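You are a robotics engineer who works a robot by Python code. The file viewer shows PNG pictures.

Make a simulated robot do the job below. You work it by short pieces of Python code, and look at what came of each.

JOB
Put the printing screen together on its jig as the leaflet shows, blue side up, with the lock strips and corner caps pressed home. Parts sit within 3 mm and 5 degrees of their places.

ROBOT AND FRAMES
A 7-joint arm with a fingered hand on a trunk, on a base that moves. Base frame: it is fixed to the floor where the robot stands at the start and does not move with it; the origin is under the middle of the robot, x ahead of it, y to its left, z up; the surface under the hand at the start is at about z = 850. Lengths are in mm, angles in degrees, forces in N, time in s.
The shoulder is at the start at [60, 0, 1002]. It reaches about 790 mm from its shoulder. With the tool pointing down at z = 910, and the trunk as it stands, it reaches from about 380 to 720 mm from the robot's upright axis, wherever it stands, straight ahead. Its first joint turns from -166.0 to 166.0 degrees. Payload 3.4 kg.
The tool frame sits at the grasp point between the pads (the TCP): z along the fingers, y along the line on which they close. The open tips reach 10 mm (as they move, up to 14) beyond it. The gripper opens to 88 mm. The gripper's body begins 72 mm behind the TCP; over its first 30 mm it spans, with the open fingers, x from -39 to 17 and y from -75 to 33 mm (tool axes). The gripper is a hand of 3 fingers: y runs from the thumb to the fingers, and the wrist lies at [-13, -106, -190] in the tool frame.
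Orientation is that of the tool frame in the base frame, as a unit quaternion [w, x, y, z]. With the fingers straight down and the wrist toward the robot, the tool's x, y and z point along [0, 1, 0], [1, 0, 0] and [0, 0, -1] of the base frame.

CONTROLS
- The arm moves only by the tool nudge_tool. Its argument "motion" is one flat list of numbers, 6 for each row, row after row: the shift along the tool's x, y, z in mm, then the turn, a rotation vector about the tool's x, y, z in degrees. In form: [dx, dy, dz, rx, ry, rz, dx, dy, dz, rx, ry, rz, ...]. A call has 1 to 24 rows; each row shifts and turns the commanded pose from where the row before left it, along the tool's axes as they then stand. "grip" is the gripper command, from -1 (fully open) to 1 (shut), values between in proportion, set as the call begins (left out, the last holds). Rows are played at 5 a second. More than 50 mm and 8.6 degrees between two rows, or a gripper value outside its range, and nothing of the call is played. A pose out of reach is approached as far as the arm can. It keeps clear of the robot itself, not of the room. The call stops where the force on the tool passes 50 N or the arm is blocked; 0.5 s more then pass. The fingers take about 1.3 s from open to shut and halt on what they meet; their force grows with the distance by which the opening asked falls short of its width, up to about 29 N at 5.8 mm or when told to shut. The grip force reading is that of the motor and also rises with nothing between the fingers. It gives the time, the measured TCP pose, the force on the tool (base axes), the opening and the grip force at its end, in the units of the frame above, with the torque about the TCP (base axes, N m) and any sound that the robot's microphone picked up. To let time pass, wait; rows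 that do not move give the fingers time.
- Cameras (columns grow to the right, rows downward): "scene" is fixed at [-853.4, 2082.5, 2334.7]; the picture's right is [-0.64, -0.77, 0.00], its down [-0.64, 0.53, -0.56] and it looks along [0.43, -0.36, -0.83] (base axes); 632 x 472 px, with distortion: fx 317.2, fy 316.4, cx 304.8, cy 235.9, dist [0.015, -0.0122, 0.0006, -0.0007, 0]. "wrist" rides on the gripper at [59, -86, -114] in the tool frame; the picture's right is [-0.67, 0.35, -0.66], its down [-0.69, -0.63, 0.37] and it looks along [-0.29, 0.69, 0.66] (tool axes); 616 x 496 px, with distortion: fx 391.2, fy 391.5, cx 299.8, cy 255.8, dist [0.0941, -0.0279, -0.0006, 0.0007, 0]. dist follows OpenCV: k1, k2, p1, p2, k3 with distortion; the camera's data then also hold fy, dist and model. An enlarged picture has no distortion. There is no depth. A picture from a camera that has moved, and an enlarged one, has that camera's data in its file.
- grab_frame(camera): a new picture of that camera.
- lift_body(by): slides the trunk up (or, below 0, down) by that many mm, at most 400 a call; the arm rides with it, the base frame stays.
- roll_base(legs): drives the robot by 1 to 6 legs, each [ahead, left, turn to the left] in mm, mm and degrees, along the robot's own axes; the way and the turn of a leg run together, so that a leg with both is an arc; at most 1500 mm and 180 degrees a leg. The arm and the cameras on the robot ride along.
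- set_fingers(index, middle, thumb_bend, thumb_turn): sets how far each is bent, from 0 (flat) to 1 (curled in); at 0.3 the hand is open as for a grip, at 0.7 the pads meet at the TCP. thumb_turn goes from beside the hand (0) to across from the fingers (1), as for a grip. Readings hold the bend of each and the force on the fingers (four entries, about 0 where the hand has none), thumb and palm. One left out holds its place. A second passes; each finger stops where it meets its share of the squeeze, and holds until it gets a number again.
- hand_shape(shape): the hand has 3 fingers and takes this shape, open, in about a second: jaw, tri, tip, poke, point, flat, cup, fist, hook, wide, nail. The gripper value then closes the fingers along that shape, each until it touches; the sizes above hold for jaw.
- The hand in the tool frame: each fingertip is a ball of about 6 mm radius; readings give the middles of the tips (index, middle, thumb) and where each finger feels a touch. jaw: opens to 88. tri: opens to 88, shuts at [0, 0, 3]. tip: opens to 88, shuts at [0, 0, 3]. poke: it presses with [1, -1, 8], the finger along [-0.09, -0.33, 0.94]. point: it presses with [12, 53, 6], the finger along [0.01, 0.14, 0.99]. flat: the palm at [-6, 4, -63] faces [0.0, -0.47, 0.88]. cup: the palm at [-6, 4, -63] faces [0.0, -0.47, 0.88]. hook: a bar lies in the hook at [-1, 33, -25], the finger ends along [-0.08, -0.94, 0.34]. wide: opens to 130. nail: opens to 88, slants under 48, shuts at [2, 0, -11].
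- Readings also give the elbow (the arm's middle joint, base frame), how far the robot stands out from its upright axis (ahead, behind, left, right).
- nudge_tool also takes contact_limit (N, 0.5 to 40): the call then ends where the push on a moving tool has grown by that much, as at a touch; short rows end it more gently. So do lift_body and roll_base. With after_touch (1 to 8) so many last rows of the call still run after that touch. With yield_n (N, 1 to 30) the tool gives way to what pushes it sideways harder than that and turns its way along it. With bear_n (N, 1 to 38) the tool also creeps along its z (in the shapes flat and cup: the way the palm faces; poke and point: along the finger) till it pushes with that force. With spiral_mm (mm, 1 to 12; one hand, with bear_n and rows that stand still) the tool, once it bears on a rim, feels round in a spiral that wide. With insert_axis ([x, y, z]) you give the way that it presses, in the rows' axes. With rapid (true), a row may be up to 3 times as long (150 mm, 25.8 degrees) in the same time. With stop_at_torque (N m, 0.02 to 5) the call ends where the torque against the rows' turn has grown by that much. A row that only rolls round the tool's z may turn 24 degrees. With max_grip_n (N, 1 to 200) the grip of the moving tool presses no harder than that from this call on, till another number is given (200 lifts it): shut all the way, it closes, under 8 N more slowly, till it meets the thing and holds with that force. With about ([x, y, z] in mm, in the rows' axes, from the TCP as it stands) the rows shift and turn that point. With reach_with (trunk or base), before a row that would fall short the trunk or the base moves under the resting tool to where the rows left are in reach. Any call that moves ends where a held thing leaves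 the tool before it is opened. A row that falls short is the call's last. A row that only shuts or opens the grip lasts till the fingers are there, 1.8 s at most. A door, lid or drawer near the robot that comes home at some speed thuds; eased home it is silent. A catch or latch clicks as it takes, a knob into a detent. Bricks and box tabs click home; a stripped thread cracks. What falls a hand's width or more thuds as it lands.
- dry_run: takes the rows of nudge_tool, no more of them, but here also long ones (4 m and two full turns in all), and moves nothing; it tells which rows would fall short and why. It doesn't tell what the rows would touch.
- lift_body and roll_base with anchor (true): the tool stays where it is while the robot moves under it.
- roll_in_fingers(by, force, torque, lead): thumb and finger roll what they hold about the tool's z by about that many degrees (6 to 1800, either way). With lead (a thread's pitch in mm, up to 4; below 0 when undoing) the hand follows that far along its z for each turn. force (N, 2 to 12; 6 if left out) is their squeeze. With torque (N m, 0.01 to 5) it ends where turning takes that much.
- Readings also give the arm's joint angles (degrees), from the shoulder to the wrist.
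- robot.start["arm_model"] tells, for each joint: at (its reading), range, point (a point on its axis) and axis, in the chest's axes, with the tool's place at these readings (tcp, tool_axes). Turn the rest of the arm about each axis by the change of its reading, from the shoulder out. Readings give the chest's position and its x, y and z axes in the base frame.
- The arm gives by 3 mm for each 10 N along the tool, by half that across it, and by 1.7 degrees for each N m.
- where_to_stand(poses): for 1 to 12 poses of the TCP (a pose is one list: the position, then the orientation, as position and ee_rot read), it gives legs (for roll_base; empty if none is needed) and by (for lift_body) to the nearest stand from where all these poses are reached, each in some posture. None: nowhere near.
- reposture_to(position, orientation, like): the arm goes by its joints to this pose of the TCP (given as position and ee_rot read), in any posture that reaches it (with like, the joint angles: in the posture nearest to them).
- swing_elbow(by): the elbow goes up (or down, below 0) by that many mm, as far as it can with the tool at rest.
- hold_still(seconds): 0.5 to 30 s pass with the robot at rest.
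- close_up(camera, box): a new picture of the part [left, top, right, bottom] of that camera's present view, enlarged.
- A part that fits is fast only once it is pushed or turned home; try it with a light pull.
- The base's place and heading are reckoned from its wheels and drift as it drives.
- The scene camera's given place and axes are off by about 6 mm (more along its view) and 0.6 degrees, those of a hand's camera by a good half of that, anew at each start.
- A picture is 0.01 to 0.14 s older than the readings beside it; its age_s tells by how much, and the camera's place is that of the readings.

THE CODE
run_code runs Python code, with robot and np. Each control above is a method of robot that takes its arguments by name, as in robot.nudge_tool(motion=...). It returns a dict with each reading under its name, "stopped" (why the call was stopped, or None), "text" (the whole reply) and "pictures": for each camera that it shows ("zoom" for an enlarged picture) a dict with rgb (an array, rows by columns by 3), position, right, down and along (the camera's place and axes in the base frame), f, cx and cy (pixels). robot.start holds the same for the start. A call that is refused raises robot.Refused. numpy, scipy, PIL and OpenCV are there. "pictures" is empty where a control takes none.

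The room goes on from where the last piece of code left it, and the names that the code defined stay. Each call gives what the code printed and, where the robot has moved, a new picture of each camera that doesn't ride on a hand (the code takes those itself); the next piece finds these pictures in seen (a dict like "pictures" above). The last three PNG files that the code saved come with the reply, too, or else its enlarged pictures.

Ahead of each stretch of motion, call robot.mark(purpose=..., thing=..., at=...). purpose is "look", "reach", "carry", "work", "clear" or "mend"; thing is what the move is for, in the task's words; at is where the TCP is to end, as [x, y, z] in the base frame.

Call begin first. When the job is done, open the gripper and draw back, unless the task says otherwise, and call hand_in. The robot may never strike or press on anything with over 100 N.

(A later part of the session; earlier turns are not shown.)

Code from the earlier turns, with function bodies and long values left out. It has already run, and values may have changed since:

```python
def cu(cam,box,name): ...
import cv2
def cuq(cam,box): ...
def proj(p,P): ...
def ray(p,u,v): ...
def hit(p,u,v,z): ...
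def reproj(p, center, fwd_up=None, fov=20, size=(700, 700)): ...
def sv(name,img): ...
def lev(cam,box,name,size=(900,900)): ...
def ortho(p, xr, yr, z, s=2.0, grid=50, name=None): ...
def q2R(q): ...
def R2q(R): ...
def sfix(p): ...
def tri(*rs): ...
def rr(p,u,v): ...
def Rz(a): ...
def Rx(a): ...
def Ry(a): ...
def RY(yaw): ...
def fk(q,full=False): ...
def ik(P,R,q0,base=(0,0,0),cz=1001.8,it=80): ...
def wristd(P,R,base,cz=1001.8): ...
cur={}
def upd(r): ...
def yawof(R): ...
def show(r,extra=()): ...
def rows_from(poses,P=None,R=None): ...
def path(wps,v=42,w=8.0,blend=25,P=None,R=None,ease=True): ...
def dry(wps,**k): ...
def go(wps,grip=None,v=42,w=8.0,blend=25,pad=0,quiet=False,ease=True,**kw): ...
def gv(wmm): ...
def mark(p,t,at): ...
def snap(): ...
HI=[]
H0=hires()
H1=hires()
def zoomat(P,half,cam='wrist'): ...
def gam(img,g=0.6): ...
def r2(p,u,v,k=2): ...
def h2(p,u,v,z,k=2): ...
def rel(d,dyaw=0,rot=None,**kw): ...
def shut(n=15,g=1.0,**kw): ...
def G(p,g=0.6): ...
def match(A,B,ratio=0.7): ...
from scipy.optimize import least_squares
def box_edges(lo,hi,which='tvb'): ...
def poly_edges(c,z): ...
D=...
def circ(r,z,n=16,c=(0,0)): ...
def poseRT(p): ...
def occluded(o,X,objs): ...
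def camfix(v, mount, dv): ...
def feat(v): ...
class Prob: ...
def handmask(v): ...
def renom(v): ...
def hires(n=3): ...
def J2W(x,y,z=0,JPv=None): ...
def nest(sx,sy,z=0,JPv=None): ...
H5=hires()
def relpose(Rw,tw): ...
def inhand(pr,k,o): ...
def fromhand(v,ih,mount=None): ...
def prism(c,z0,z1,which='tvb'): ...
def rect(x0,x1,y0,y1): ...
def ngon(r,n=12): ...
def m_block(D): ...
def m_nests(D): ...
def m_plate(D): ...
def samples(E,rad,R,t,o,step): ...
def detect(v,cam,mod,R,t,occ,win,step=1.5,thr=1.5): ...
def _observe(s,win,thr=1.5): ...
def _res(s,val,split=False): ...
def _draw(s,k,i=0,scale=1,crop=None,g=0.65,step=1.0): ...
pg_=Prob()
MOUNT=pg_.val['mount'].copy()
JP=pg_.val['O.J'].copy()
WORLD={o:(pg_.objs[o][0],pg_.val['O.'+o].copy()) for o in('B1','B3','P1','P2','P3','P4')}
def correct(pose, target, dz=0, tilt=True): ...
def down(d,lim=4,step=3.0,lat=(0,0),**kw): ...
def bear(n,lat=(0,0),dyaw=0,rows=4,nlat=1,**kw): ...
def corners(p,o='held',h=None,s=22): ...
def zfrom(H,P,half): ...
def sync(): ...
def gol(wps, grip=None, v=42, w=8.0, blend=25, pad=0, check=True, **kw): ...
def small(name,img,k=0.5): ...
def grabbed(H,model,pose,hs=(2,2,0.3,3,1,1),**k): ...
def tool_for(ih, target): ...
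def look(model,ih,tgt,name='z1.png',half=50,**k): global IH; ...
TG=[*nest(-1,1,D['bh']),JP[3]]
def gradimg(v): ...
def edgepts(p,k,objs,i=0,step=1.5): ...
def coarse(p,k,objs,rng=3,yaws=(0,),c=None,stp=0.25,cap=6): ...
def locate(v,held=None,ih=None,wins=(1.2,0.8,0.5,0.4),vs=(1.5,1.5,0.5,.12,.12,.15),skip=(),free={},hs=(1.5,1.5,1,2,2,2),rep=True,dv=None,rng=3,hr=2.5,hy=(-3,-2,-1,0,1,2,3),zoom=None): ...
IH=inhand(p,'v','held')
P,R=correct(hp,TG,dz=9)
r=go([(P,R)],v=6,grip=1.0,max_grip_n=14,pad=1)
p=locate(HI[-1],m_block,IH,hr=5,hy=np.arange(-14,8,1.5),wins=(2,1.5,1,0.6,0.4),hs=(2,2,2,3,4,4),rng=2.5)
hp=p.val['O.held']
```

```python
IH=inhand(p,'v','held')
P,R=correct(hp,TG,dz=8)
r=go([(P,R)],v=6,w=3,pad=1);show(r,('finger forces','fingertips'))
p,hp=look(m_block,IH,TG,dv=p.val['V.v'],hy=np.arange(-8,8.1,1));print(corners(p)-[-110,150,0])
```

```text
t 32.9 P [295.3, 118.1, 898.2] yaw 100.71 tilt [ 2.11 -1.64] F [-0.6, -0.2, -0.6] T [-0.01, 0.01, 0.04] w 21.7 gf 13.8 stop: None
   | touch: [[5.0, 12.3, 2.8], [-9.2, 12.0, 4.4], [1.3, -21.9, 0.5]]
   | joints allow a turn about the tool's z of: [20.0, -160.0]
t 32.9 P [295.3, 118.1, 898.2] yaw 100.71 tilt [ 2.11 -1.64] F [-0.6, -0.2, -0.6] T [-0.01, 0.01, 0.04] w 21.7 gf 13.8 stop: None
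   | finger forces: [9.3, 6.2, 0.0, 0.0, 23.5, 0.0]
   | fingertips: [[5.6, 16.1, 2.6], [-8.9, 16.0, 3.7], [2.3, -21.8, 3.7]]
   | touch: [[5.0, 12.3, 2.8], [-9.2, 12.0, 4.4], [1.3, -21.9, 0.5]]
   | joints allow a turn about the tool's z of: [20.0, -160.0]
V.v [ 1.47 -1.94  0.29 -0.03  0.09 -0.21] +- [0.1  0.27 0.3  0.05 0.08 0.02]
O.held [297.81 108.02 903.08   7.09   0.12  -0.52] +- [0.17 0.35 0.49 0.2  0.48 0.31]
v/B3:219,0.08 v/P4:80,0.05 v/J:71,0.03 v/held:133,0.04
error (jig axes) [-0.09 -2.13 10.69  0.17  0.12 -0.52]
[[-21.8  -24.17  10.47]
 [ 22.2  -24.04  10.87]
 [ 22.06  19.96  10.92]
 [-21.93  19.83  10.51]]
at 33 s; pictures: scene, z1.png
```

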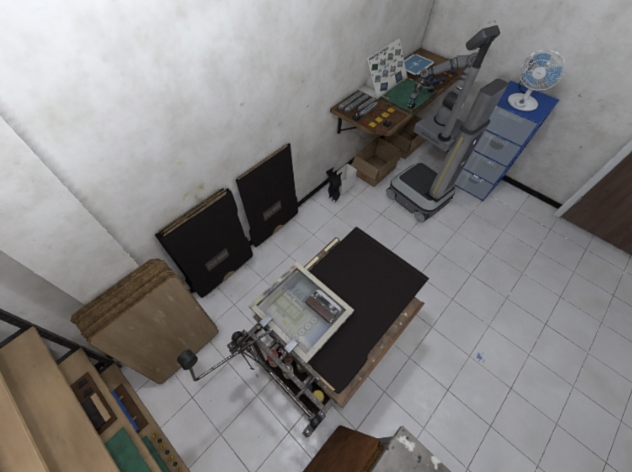

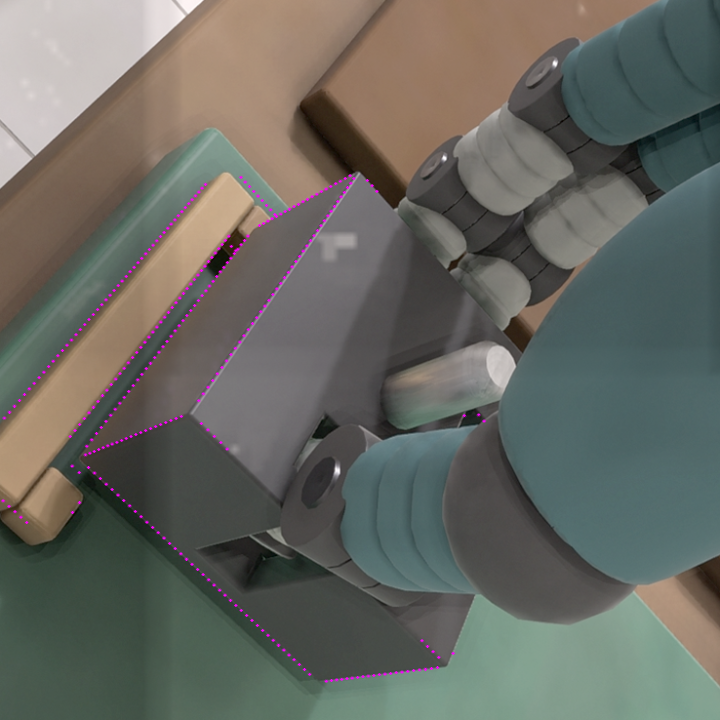

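```python
D.update(jx=144.,jy=184.5,rj=2.5,jt=18.)
def m_jig(D):
    return np.array(prism(rect(-D['jx'],D['jx'],-D['jy'],D['jy']),-D['jt'],0,'t'),float),np.array([((-D['jx'],-D['jy'],-18),(D['jx'],D['jy'],-0.3))]),D['rj']
q=Prob();q.dims(['jx','jy'],3);q.dims(['rj'],1)
for k,h in(('0',H0),('1',H1),('5',H5)):q.view(k,h,0);q.val['V.'+k]=pg_.val['V.'+k].copy()
q.obj('JG',m_jig,JP,0);q.obj('J',m_nests,JP,0);q.obj('held',m_block,pg_.val['O.held'],0,views=['5'])
q.solve((3,2,1,0.6));q.report()
sv('z2.png',np.hstack([q.draw('1',scale=0.4),q.draw('5',scale=0.4)]))
p=locate(HI[-1],m_block,IH,dv=[1.4,0.2,0.4,0,0,-0.1],rng=0.75);hp=p.val['O.held'];print(corners(p)-[-110,150,0])
sv('z1.png',p.draw('v',crop=(cur['P']-[0,0,12],55),scale=1.1))
```

```text
D.jx [146.3] +- [0.27]
D.jy [184.08] +- [0.18]
D.rj [3.91] +- [0.54]
0/JG:69,0.05 0/J:178,0.06 1/JG:53,0.34 1/J:168,0.07 5/JG:5,0.09 5/J:255,0.06 5/held:112,0.04
V.v [ 1.34 -0.56  0.01 -0.06 -0.01 -0.25] +- [0.09 0.28 0.3  0.05 0.08 0.02]
O.held [297.66 109.4  902.82   7.05   0.09  -0.62] +- [0.16 0.36 0.49 0.2  0.48 0.31]
v/B3:218,0.06 v/P4:80,0.05 v/J:76,0.03 v/held:133,0.04
[[-21.76 -22.79  10.19]
 [ 22.24 -22.69  10.67]
 [ 22.14  21.31  10.68]
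 [-21.86  21.21  10.2 ]]
at 33 s; pictures: z2.png, z1.png
```

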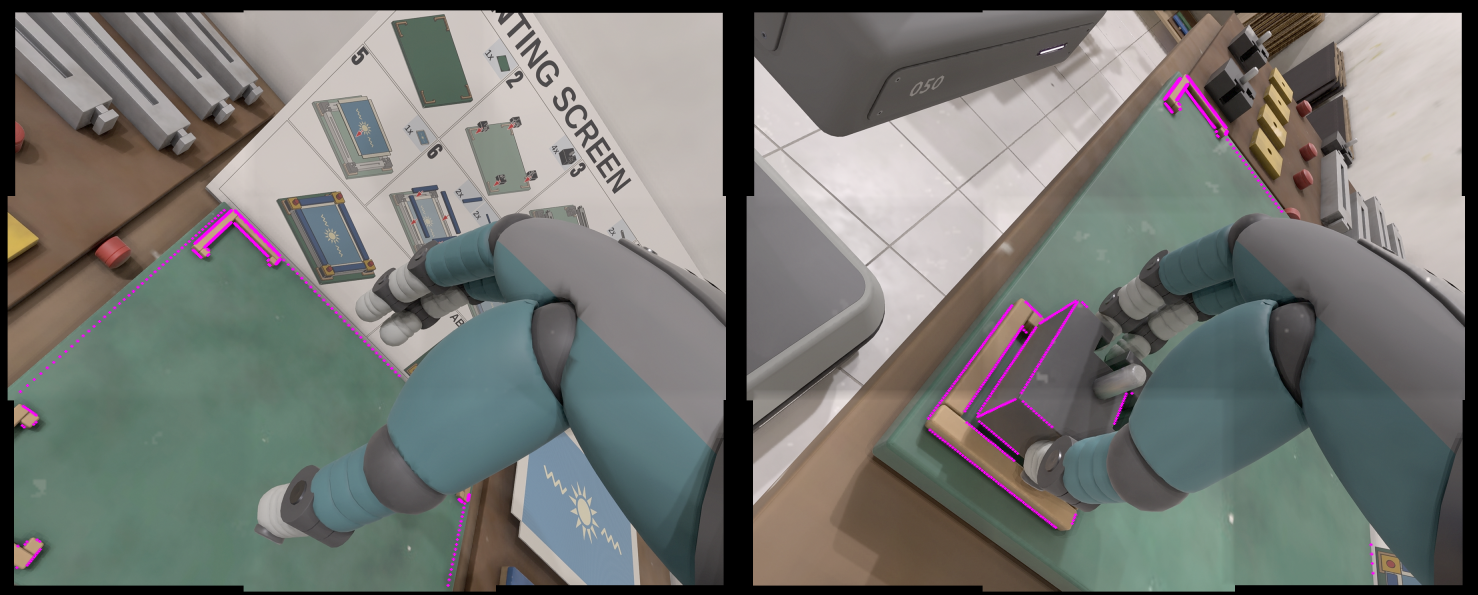

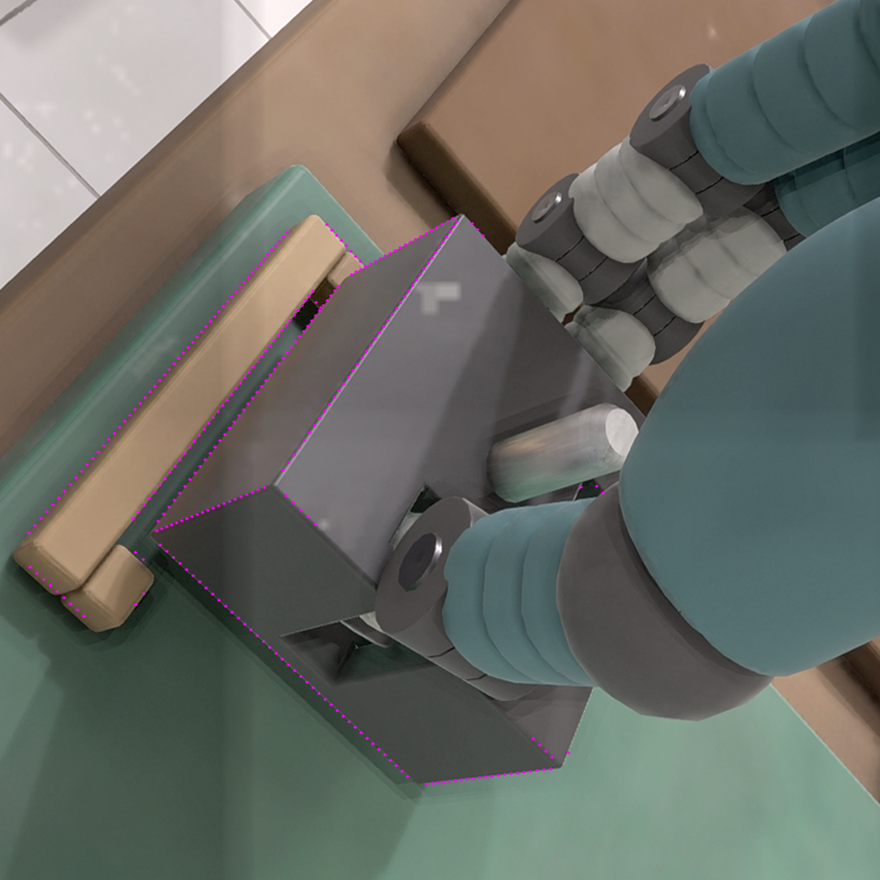

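```python
IH=inhand(p,'v','held')
r=down(13,4,step=3,lat=(-0.15,0.45))
free0={o:(.3,.3,.3,.2,0,0) for o in('B3','P1','P2','P3','P4')}
p,hp=look(m_block,IH,TG,dv=[1.4,0.0,0.3,0,0,-0.1],rng=1.0,free=free0,rep=False);print(p.val['V.v']);print(corners(p)-[-110,150,0])
```

```text
t 34.2 P [295.4, 118.6, 892.5] yaw 100.83 tilt [ 2.34 -1.62] F [0.1, 0.0, 0.3] T [0.02, 0.02, 0.01] w 21.8 gf 14.6 stop: stopped in row 4: the force on the tool changed by as much as was asked; the commanded pose now lies on the row's line, as far along as the tool got
   | touch: [[5.1, 12.0, 3.7], [-9.2, 12.0, 4.1], [0.6, -22.2, 0.3]]
   | joints allow a turn about the tool's z of: [20.0, -160.0]
   | stopped in row 4: the force on the tool changed by as much as was asked; the commanded pose now lies on the row's line, as far along as the tool got
error (jig axes) [ 0.68  0.17  5.36  2.54  0.87 -1.72]
[ 0.98  0.02  0.16 -0.07  0.04 -0.11]
[[-19.54 -22.5    4.45]
 [ 24.4  -20.56   5.86]
 [ 22.44  23.39   6.3 ]
 [-21.49  21.45   4.89]]
at 34 s; pictures: scene, z1.png
```

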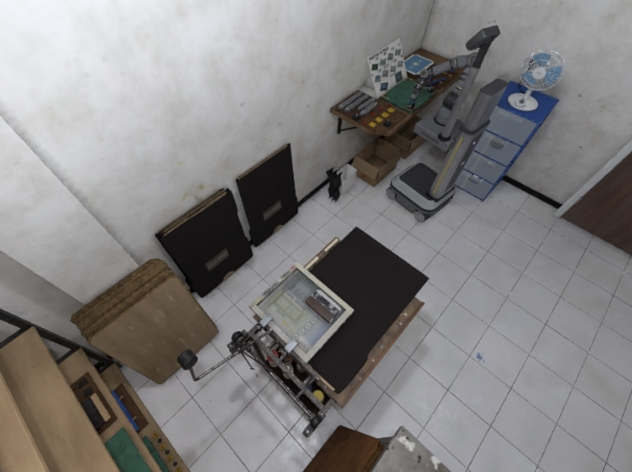

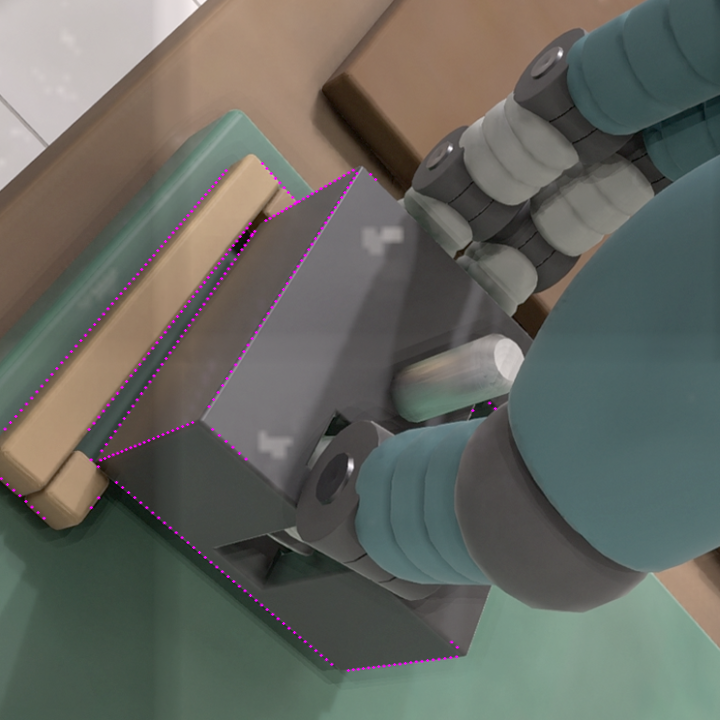

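```python
P,R=correct(hp,TG,dz=5.6)
P=P+np.array([-0.3,-0.3,0]);print(P-cur['P'])
r=go([(P,R)],v=3,w=1.5,pad=1)
p,hp=look(m_block,IH,TG,dv=[1.2,0.0,0.3,0,0,-0.1],rng=1.0,free=free0,rep=False,hy=np.arange(-5,5.1,1));print(p.val['V.v']);print(corners(p)-[-110,150,0])
```

```text
[-0.76 -0.5   0.2 ]
t 35.4 P [295.4, 118.7, 890.9] yaw 98.49 tilt [ 1.38 -0.01] F [-0.6, 2.5, -0.2] T [0.06, 0.0, 0.04] w 21.7 gf 14.5 stop: None
   | touch: [[5.1, 12.8, 2.8], [-9.1, 11.9, 4.0], [-0.7, -21.9, 0.6]]
   | joints allow a turn about the tool's z of: [20.0, -160.0]
error (jig axes) [-0.3  -0.07  4.11  0.75  0.02 -0.46]
[ 0.17 -0.38  0.52  0.08  0.01 -0.22]
[[-21.82 -22.37   3.95]
 [ 22.18 -21.8    4.3 ]
 [ 21.61  22.2    4.27]
 [-22.39  21.63   3.92]]
at 35 s; pictures: scene, z1.png
```

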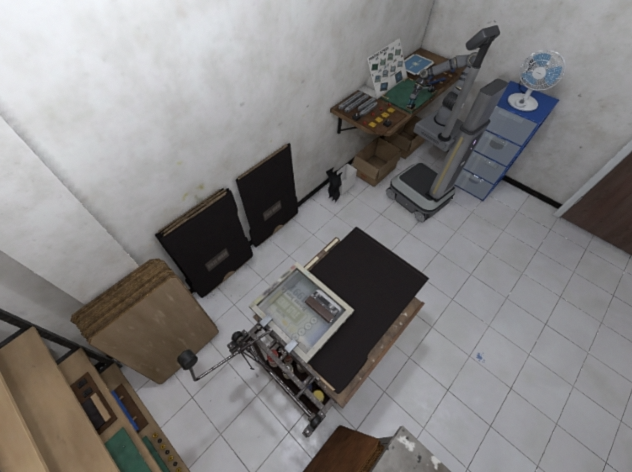

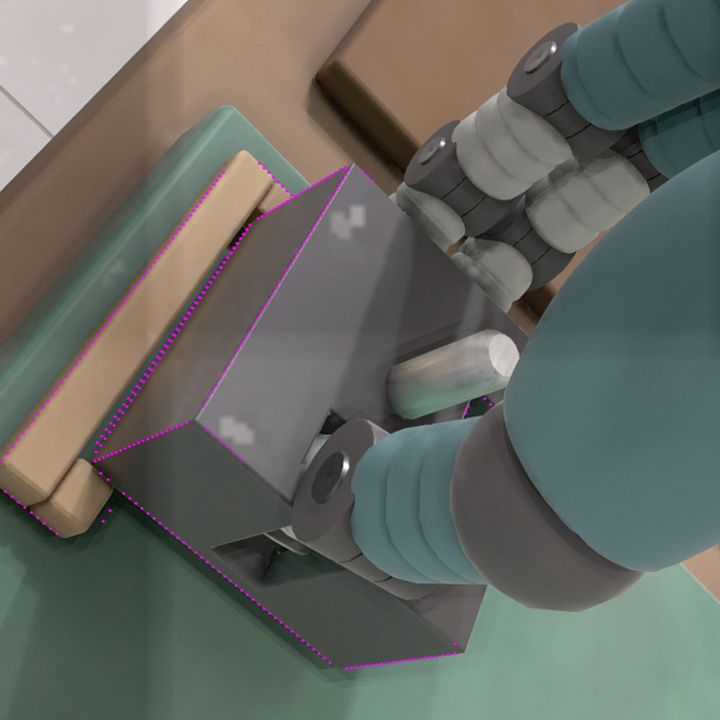

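```python
r=down(7,6,step=2.5,lat=(0,0.5))
p,hp=look(m_block,IH,TG,dv=[0.8,0.0,0.3,0,0,-0.1],rng=1.0,free=free0,rep=False,hy=np.arange(-2,2.1,1),hr=1);print(p.val['V.v']);print(corners(p)-[-110,150,0]);show(r,('bend','finger'))
```

```text
t 37.0 P [294.0, 117.7, 887.1] yaw 98.61 tilt [ 1.27 -0.02] F [0.5, -0.9, 2.2] T [-0.01, -0.04, 0.04] w 21.8 gf 13.9 stop: stopped in row 3: the force on the tool changed by as much as was asked; the commanded pose now lies on the row's line, as far along as the tool got
   | touch: [[4.8, 11.9, 2.5], [-8.7, 11.3, 4.5], [-0.3, -21.6, 1.2]]
   | joints allow a turn about the tool's z of: [20.0, -160.0]
   | stopped in row 3: the force on the tool changed by as much as was asked; the commanded pose now lies on the row's line, as far along as the tool got
error (jig axes) [-0.54 -0.48  0.08 -0.13 -0.53  0.27]
[ 1.68  0.19  0.07 -0.05  0.03 -0.12]
[[-22.73 -22.64   0.4 ]
 [ 21.27 -22.74   0.15]
 [ 21.37  21.26  -0.23]
 [-22.63  21.36   0.02]]
t 37.0 P [294.0, 117.7, 887.1] yaw 98.61 tilt [ 1.27 -0.02] F [0.5, -0.9, 2.2] T [-0.01, -0.04, 0.04] w 21.8 gf 13.9 stop: stopped in row 3: the force on the tool changed by as much as was asked; the commanded pose now lies on the row's line, as far along as the tool got
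   | bend: [0.61, 0.61, 0.56, 1.0]
   | finger forces: [9.0, 6.0, 0.1, 0.0, 24.2, 0.0]
   | fingertips: [[5.6, 16.1, 2.6], [-8.9, 16.0, 3.7], [1.3, -23.4, 2.5]]
   | touch: [[4.8, 11.9, 2.5], [-8.7, 11.3, 4.5], [-0.3, -21.6, 1.2]]
   | joints allow a turn about the tool's z of: [20.0, -160.0]
   | stopped in row 3: the force on the tool changed by as much as was asked; the commanded pose now lies on the row's line, as far along as the tool got
at 37 s; pictures: scene, z1.png
```

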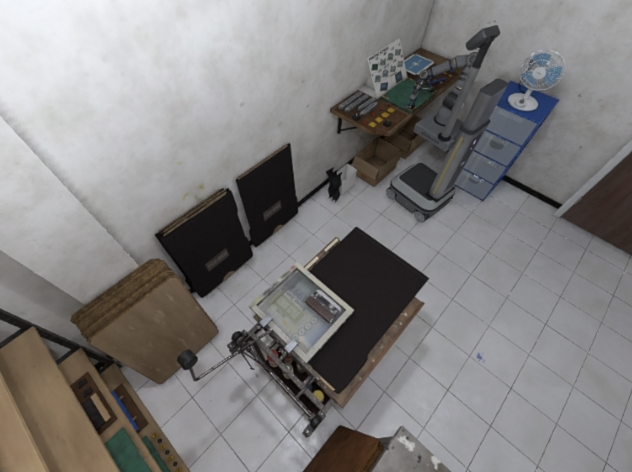

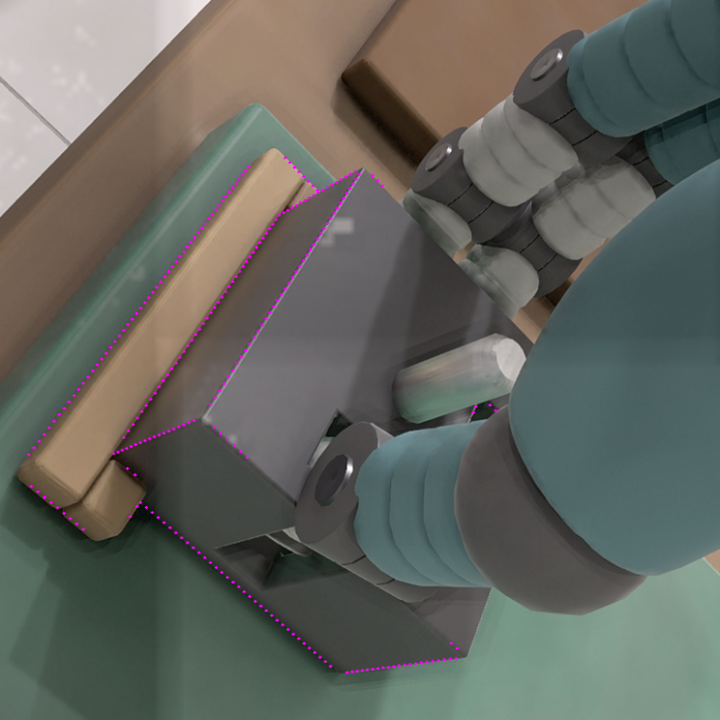

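```python
mark('clear','corner block',cur['P']+[0,0,45])
r=upd(robot.nudge_tool(motion=[0.0]*18,grip=gv(33)));show(r,('bend','finger'))
p,hp=look(m_block,IH,TG,dv=[1.3,0.0,0.3,0,0,-0.1],rng=1.0,free=free0,rep=False,hy=np.arange(-2,2.1,1),hr=1.5);print(p.val['V.v']);print(corners(p)-[-110,150,0])
```

```text
t 39.0 P [294.8, 119.8, 886.9] yaw 98.61 tilt [ 1.27 -0.02] F [-0.3, 3.6, 1.4] T [-0.04, -0.04, 0.04] w 34.7 gf 0.0 stop: None
   | mean force: [0.43, 1.37, 1.66]
   | bend: [0.56, 0.56, 0.52, 1.0]
   | finger forces: [0.1, 0.0, 0.0, 0.0, 15.8, 0.1]
   | fingertips: [[5.1, 21.3, 3.2], [-9.2, 21.0, 3.9], [0.0, -28.4, 1.6]]
   | touch: [-, -, [-0.2, -32.3, 1.5]]
   | joints allow a turn about the tool's z of: [20.0, -160.0]
error (jig axes) [-1.05  0.69 -0.12  1.96 -0.69  0.94]
[ 0.   -0.67  0.17  0.01  0.01 -0.28]
[[-22.71 -22.29   0.48]
 [ 21.25 -20.79  -0.31]
 [ 19.75  23.18  -0.72]
 [-24.22  21.68   0.07]]
at 39 s; pictures: scene, z1.png
```

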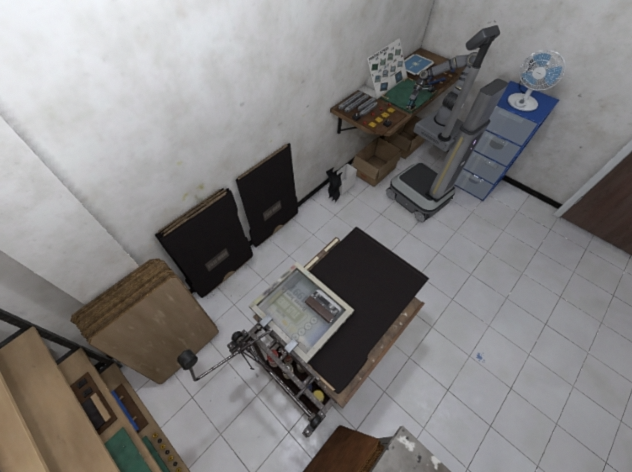

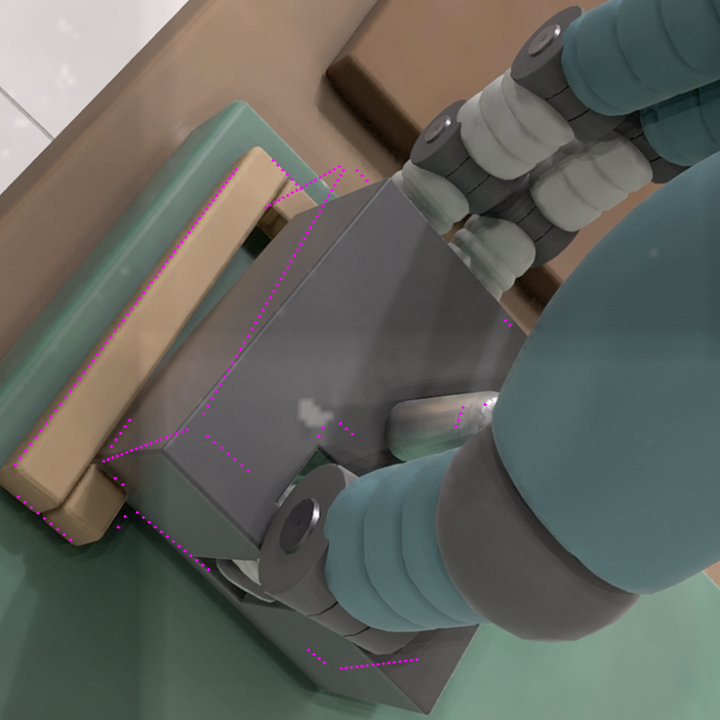

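```python
def pnp(v,dv,Xo,uv,p0):
    cam=camfix(v,MOUNT,np.array(dv,float))
    f=lambda q:(proj(cam,np.array(Xo,float)@poseRT(q)[0].T+q[:3])-uv).ravel()
    s=least_squares(f,np.array(p0,float));print('pnp rms',np.sqrt(np.mean(s.fun**2)));return s.x
def uncrop(p,pts,P,half,scale):
    v=p.views['v'][0];cam=p.cam('v',v,p.val);uv=proj(cam,P)[0];h=int(half*cam['f']/((np.array(P)-cam['position'])@cam['along']))
    return (np.array(pts,float)+.5)/(scale*400/h)-.5+[int(uv[0]-h),int(uv[1]-h)]
uv=uncrop(p,[(392,179),(164,448),(430,713),(300,213),(315,690)],cur['P']-[0,0,8],50,0.9)
bh=D['bh'];dv0=[1.3,0,0.2,0,0,-0.12]
q0=pnp(HI[-1],dv0,[(-22,22,0),(-22,-22,0),(22,-22,0),(-22,22,-bh),(22,-22,-bh)],uv,[298,104,896,7,15,0]);print(q0)
def ihof(v,dv,pose):
    c=camfix(v,MOUNT,np.array(dv,float));C=np.stack([c['right'],c['down'],c['along']],1);R,t=poseRT(pose);return (C.T@R,C.T@(t-c['position']))
p=locate(HI[-1],m_block,ihof(HI[-1],dv0,q0),dv=dv0,rng=1.5,free=free0,hr=0,hs=(3,3,3,4,4,4));print(corners(p)-[-110,150,0])
sv('z1.png',p.draw('v',crop=(cur['P']-[0,10,8],55),scale=1.1))
z=zoomat(cur['P']+[0,-10,20],60,'scene');sv('z2.png',cv2.resize(gam(z['rgb'],0.6),None,fx=1.5,fy=1.5,interpolation=cv2.INTER_CUBIC))
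z=zoomat(cur['P']+cur['R']@[0,-30,-2],22);sv('z3.png',cv2.resize(gam(z['rgb'],0.5),None,fx=1.5,fy=1.5,interpolation=cv2.INTER_CUBIC))
```

```text
pnp rms 1.9073620389214903
[299.66 105.21 896.08   2.98  11.61   1.36]
V.v [ 0.98 -0.44  0.13 -0.    0.02 -0.12] +- [0.1  0.3  0.35 0.06 0.09 0.04]
O.B3 [282.56 384.43 882.21   6.91   0.     0.  ] +- [0.17 0.27 0.19 0.14 0.   0.  ]
O.P1 [375.65 238.52 865.79   6.99   0.     0.  ] +- [0.3 0.3 0.3 0.2 0.  0. ]
O.P2 [366.33 315.92 865.73   6.91   0.     0.  ] +- [0.3 0.3 0.3 0.2 0.  0. ]
O.P3 [357.01 393.32 865.68   6.92   0.     0.  ] +- [0.23 0.29 0.22 0.2  0.   0.  ]
O.P4 [347.63 470.81 865.63   6.8    0.     0.  ] +- [0.22 0.29 0.21 0.18 0.   0.  ]
O.held [298.88 104.14 896.55   3.36  12.1    1.2 ] +- [0.19 0.42 0.6  0.24 0.47 0.37]
v/B3:219,0.04 v/P3:15,0.08 v/P4:143,0.06 v/J:79,0.04 v/held:117,0.05
[[-22.69 -21.11   0.27]
 [ 21.22 -23.8   -0.1 ]
 [ 23.93  19.13   9.16]
 [-19.98  21.82   9.53]]
at 39 s; pictures: z1.png, z2.png, z3.png
```

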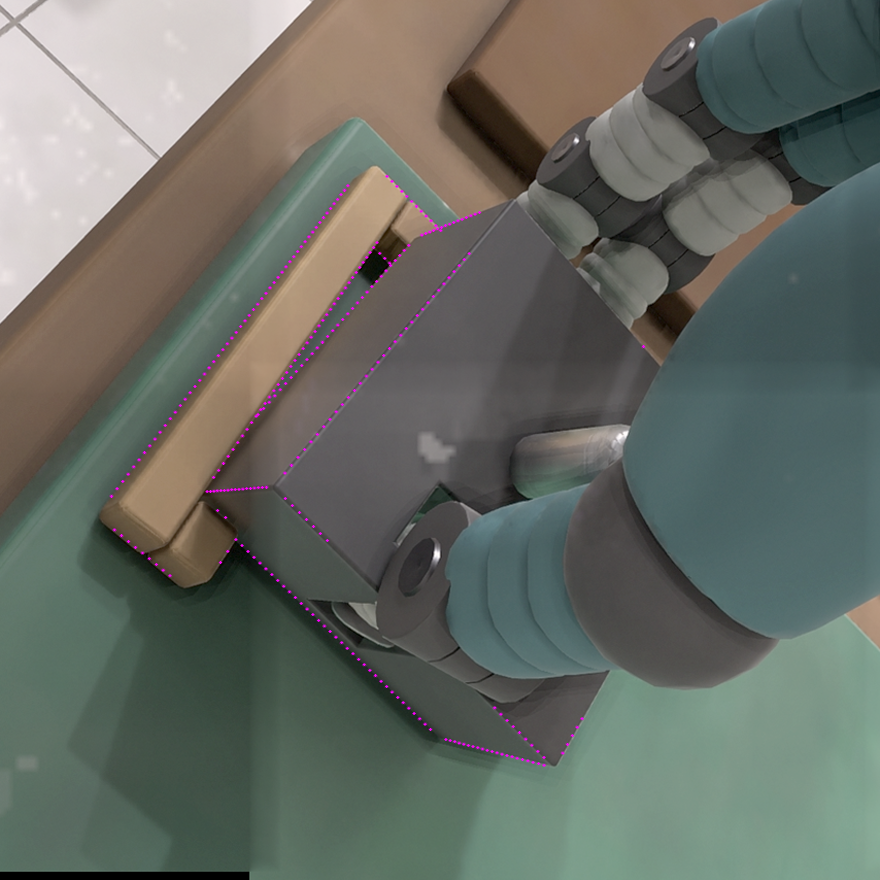

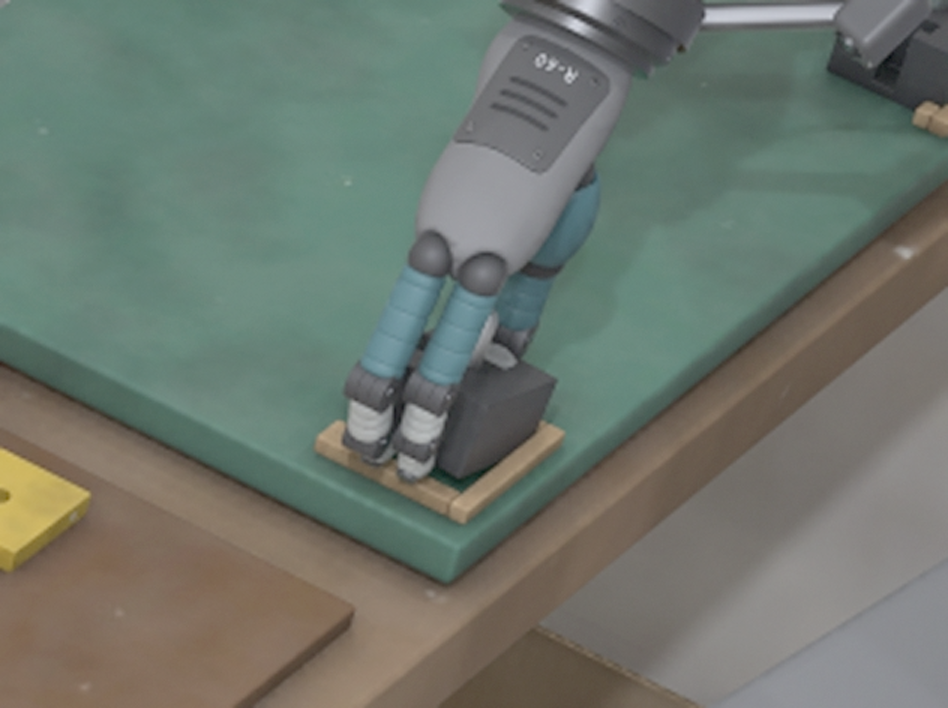

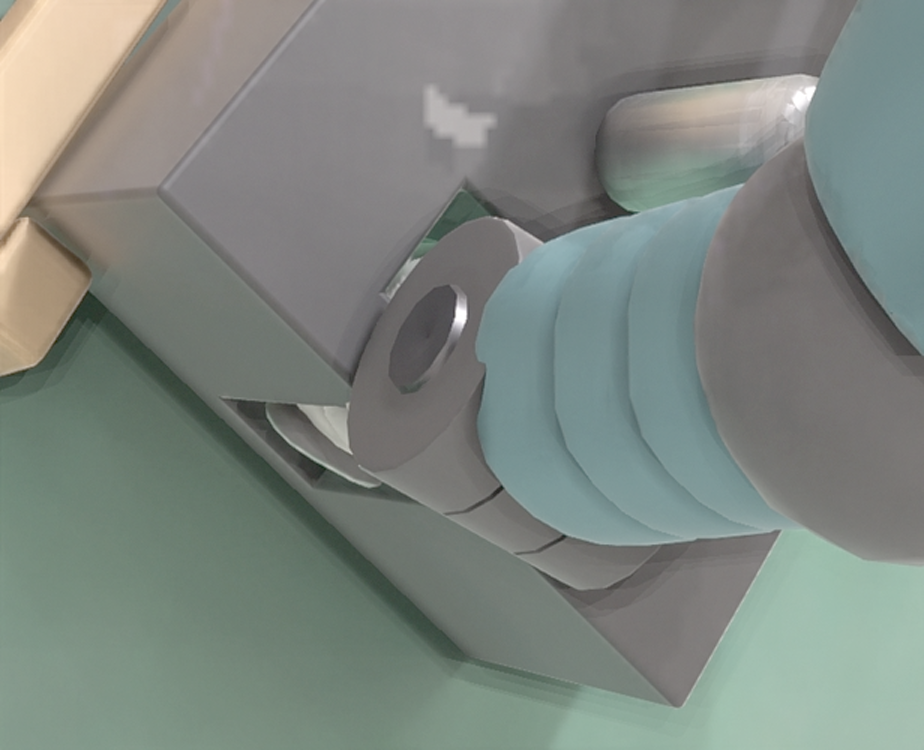

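```python
mark('mend','corner block',cur['P'])
r=shut(12)
IH0=ihof(HI[-1],dv0,[*TG,0,0])
p,hp=look(m_block,IH0,TG,dv=dv0,rng=1.0,free=free0,rep=False,hy=np.arange(-5,5.1,1),hr=3,wins=(2,1.2,.8,.5),hs=(2,2,2,3,4,4));print(p.val['V.v']);print(corners(p)-[-110,150,0])
```

```text
t 40.7 P [293.4, 118.0, 886.3] yaw 98.49 tilt [ 1.27 -0.02] F [0.2, 0.6, 0.0] T [0.01, -0.02, 0.02] w 23.4 gf 11.6 stop: None
   | mean force: [0.19, 0.74, 1.92]
   | finger forces: [7.6, 5.4, 0.0, 0.0, 17.6, 0.1]
   | fingertips: [[4.9, 14.7, 3.6], [-8.9, 13.7, 3.8], [0.4, -25.0, 1.6]]
   | touch: [[4.8, 11.1, 4.3], [-8.5, 10.2, 3.8], [-0.3, -23.6, 3.8]]
   | joints allow a turn about the tool's z of: [20.0, -160.0]
error (jig axes) [-0.33 -3.73  2.43 -2.68  7.77  1.35]
[ 0.67  0.53  0.09  0.05  0.02 -0.26]
[[-23.51 -21.16  -0.05]
 [ 20.43 -23.17  -0.64]
 [ 22.51  20.36   5.37]
 [-21.44  22.38   5.96]]
at 41 s; pictures: scene, z1.png
```

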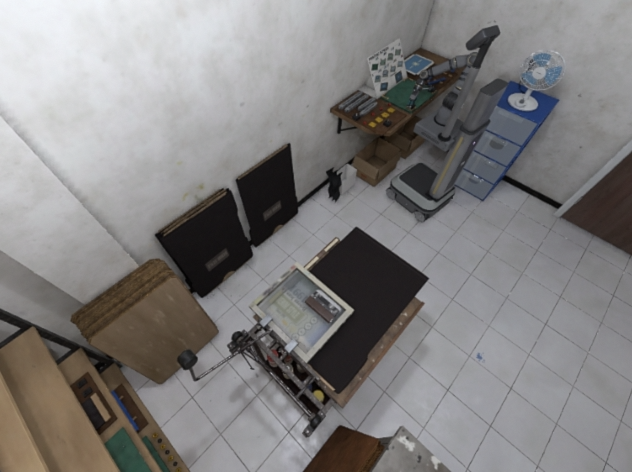

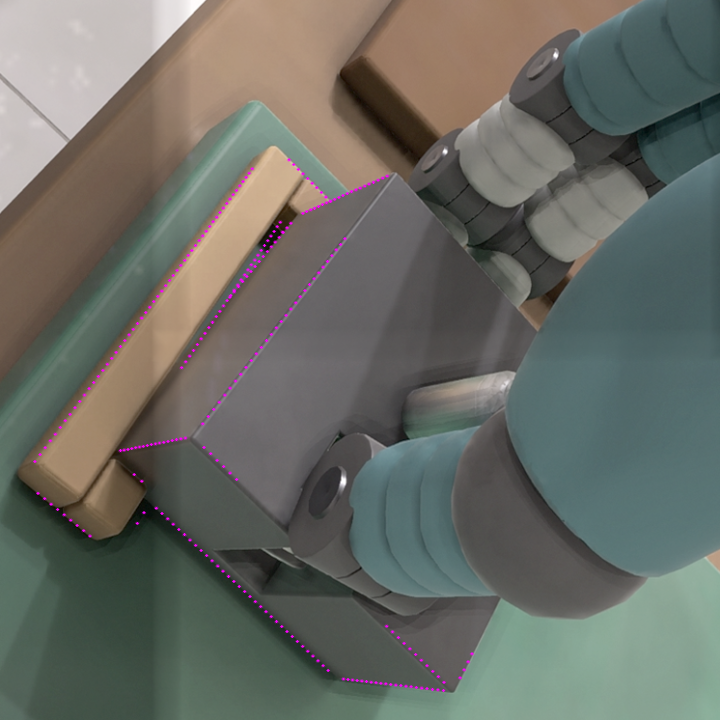

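```python
tg2=[*(nest(-1,1,D['bh'])+Rz(JP[3])@[-0.2,-0.4-0.85,0.6]),JP[3]-0.7,2.0,0.2]
P,R=correct(hp,tg2);print(P-cur['P'])
r=go([(P,R)],v=2,w=1.5,pad=1,contact_limit=8);show(r,('bend','finger'))
p,hp=look(m_block,IH,TG,dv=dv0,rng=1.0,free=free0,rep=False,hy=np.arange(-3,3.1,1),hr=2,wins=(1.5,1.0,.8,.5),hs=(2,2,2,3,4,4));print(p.val['V.v']);print(corners(p)-[-110,150,0])
```

```text
[-0.34  1.41 -3.04]
t 42.5 P [294.5, 120.0, 885.8] yaw 100.20 tilt [-4.13 -1.4 ] F [-0.4, -0.3, 7.4] T [0.08, -0.09, -0.12] w 22.4 gf 12.2 stop: None
   | touch: [[6.5, 11.0, 6.0], [-9.3, 9.6, 4.0], [0.0, -26.0, 3.0]]
   | joints allow a turn about the tool's z of: [20.0, -160.0]
t 42.5 P [294.5, 120.0, 885.8] yaw 100.20 tilt [-4.13 -1.4 ] F [-0.4, -0.3, 7.4] T [0.08, -0.09, -0.12] w 22.4 gf 12.2 stop: None
   | bend: [0.64, 0.64, 0.55, 1.0]
   | finger forces: [11.3, 5.1, 0.0, 0.0, 29.3, 0.0]
   | fingertips: [[4.9, 14.7, 3.6], [-9.1, 13.1, 2.8], [0.4, -25.0, 1.6]]
   | touch: [[6.5, 11.0, 6.0], [-9.3, 9.6, 4.0], [0.0, -26.0, 3.0]]
   | joints allow a turn about the tool's z of: [20.0, -160.0]
error (jig axes) [-0.65 -2.29  3.72 -1.84  3.55 -0.73]
[-0.24  0.17  0.18  0.03  0.01 -0.26]
[[-22.83 -22.06   2.04]
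 [ 21.14 -23.5    2.84]
 [ 22.52  20.4    5.51]
 [-21.45  21.83   4.7 ]]
at 42 s; pictures: scene, z1.png
```

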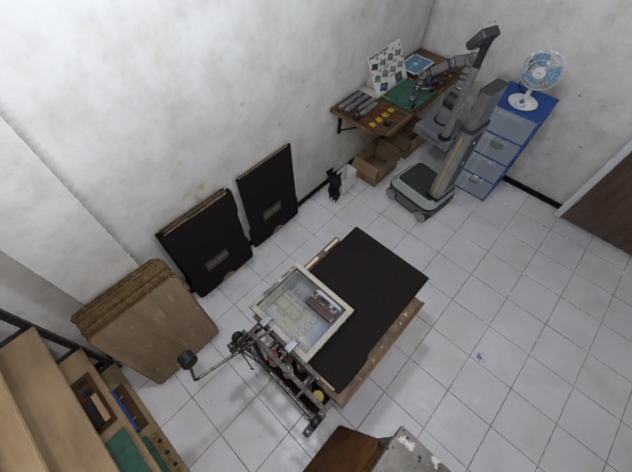

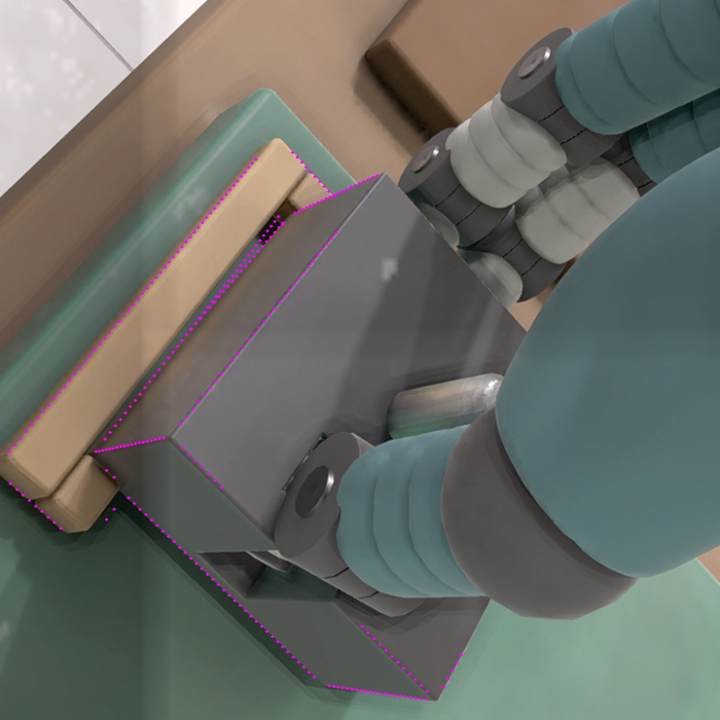

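```python
c=hp[:3];dR=Rz(2.6)
P=c+dR@(cur['P']-c)+Rz(JP[3])@[-0.3,0.6,0];R=dR@cur['R']
r=go([(P+[0,0,2.2],R)],v=2,w=1.5,pad=1)
p,hp=look(m_block,IH,TG,dv=dv0,rng=0.75,free=free0,rep=False,hy=np.arange(-3,3.1,1),hr=2,wins=(1.0,1.0,.7,.5),hs=(2,2,2,3,4,4));print(p.val['V.v']);print(corners(p)-[-110,150,0])
```

```text
t 43.2 P [294.2, 120.0, 886.1] yaw 102.49 tilt [-4.28 -1.97] F [0.8, -0.2, 1.9] T [0.12, -0.08, -0.11] w 22.3 gf 11.8 stop: None
   | touch: [[4.5, 9.9, 3.4], [-8.6, 9.2, 3.7], [-0.3, -26.5, 3.9]]
   | joints allow a turn about the tool's z of: [20.0, -160.0]
error (jig axes) [ 0.41 -2.11  4.17 -1.18  3.24 -0.41]
[ 0.45  0.37  0.34  0.04  0.06 -0.1 ]
[[-21.69 -22.27   2.71]
 [ 22.3  -23.19   3.27]
 [ 23.18  20.73   5.71]
 [-20.8   21.65   5.15]]
at 43 s; pictures: scene, z1.png
```

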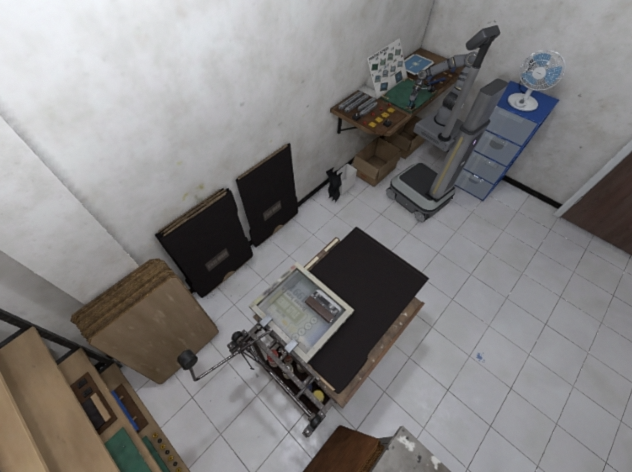

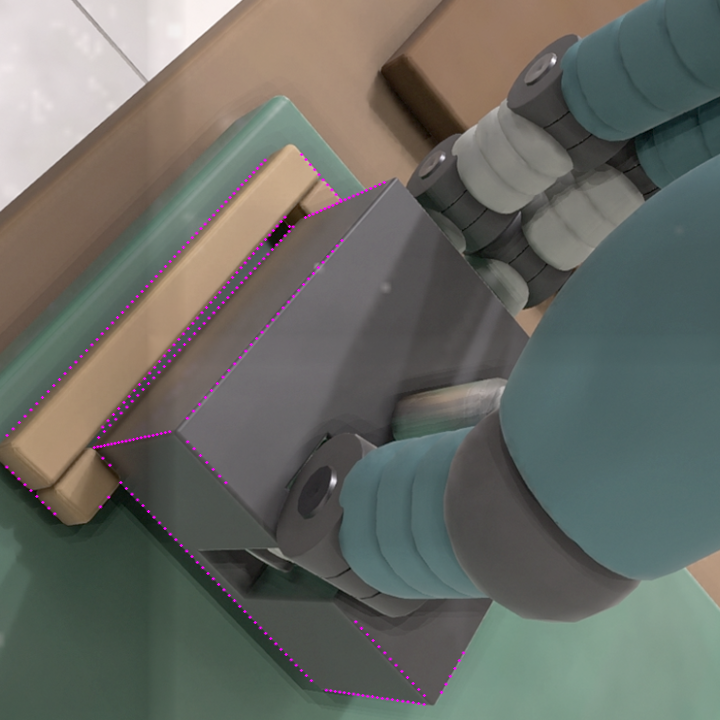

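```python
r=rel(Rz(JP[3])@[-1.0,0.4,1.8],v=2,pad=1);show(r,('finger',))
p,hp=look(m_block,IH,TG,dv=dv0,rng=0.75,free=free0,rep=False,hy=np.arange(-3,3.1,1),hr=2,wins=(1.0,1.0,.7,.5),hs=(2,2,2,3,4,4));print(p.val['V.v']);print(corners(p)-[-110,150,0])
```

```text
t 44.1 P [293.1, 121.1, 887.2] yaw 102.96 tilt [-4.31 -1.64] F [1.8, -0.1, 0.5] T [0.01, -0.01, -0.01] w 21.6 gf 12.1 stop: None
   | touch: [[5.4, 10.5, 3.7], [-9.7, 9.6, 4.1], [0.1, -25.6, 2.8]]
   | joints allow a turn about the tool's z of: [20.0, -160.0]
t 44.1 P [293.1, 121.1, 887.2] yaw 102.96 tilt [-4.31 -1.64] F [1.8, -0.1, 0.5] T [0.01, -0.01, -0.01] w 21.6 gf 12.1 stop: None
   | finger forces: [7.5, 4.4, 0.0, 0.0, 20.7, 0.0]
   | fingertips: [[4.9, 13.3, 2.7], [-9.3, 13.4, 2.9], [0.9, -24.4, 3.1]]
   | touch: [[5.4, 10.5, 3.7], [-9.7, 9.6, 4.1], [0.1, -25.6, 2.8]]
   | joints allow a turn about the tool's z of: [20.0, -160.0]
error (jig axes) [-0.25 -1.49  4.86  0.34  1.79  1.38]
[ 0.78 -0.5   0.12 -0.01  0.02 -0.16]
[[-22.62 -22.79   4.57]
 [ 21.37 -22.52   3.69]
 [ 21.13  21.45   5.19]
 [-22.86  21.18   6.06]]
at 44 s; pictures: scene, z1.png
```

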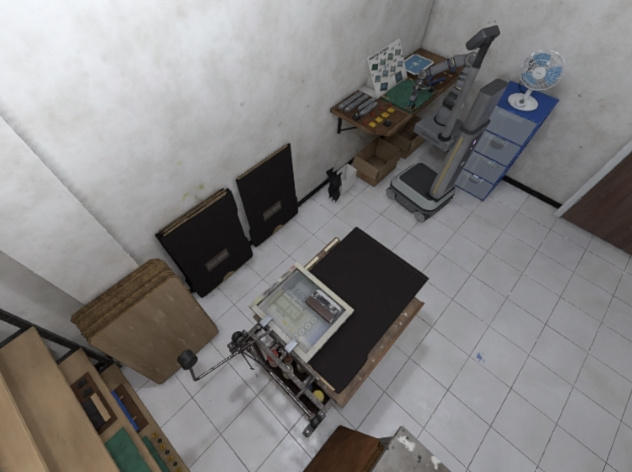

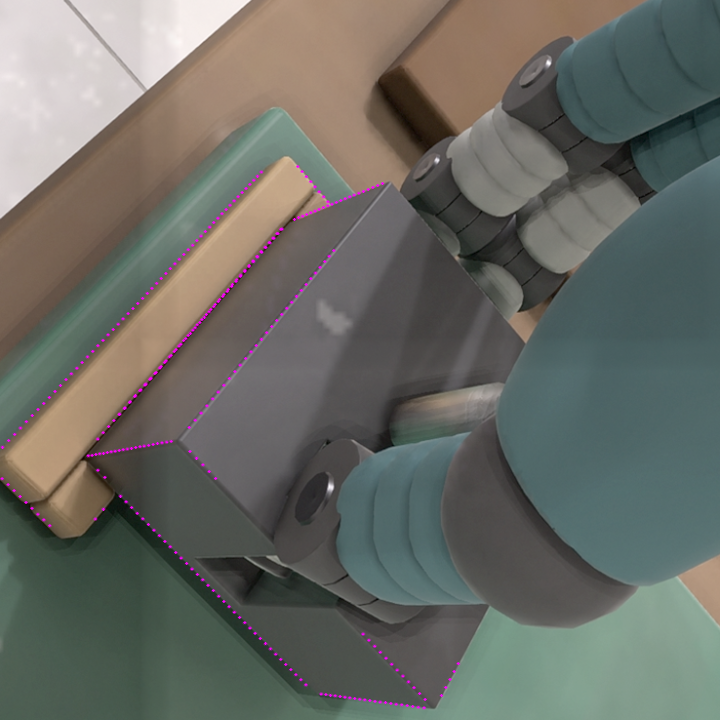

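```python
r=down(6.5,5,step=2.2,lat=(0.9,0.2));show(r,('finger','bend'))
p,hp=look(m_block,IH,TG,dv=dv0,rng=0.75,free=free0,rep=False,hy=np.arange(-2,2.1,1),hr=1.5,wins=(1.0,1.0,.7,.5),hs=(2,2,2,3,4,4));print(p.val['V.v']);print(corners(p)-[-110,150,0])
```

```text
t 45.3 P [291.1, 121.7, 885.2] yaw 102.96 tilt [-4.31 -1.64] F [1.3, -1.0, 1.3] T [0.02, 0.01, 0.01] w 21.1 gf 12.2 stop: stopped in row 3: the force on the tool changed by as much as was asked; the commanded pose now lies on the row's line, as far along as the tool got
   | touch: [[5.3, 11.0, 4.2], [-8.6, 8.6, 4.9], [-1.8, -24.7, 1.0]]
   | joints allow a turn about the tool's z of: [20.0, -160.0]
   | stopped in row 3: the force on the tool changed by as much as was asked; the commanded pose now lies on the row's line, as far along as the tool got
t 45.3 P [291.1, 121.7, 885.2] yaw 102.96 tilt [-4.31 -1.64] F [1.3, -1.0, 1.3] T [0.02, 0.01, 0.01] w 21.1 gf 12.2 stop: stopped in row 3: the force on the tool changed by as much as was asked; the commanded pose now lies on the row's line, as far along as the tool got
   | bend: [0.63, 0.63, 0.55, 1.0]
   | finger forces: [8.4, 4.5, 0.1, 0.0, 18.8, 0.0]
   | fingertips: [[5.4, 14.0, 2.9], [-9.3, 13.4, 2.9], [0.1, -24.9, 2.9]]
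   | touch: [[5.3, 11.0, 4.2], [-8.6, 8.6, 4.9], [-1.8, -24.7, 1.0]]
   | joints allow a turn about the tool's z of: [20.0, -160.0]
   | stopped in row 3: the force on the tool changed by as much as was asked; the commanded pose now lies on the row's line, as far along as the tool got
error (jig axes) [-0.57 -0.49  3.49  1.12  1.65  0.79]
[ 1.5  -0.18  0.61  0.1   0.02 -0.3 ]
[[-22.39 -22.17   3.04]
 [ 21.6  -21.3    2.62]
 [ 20.75  22.67   3.96]
 [-23.24  21.8    4.38]]
at 45 s; pictures: scene, z1.png
```

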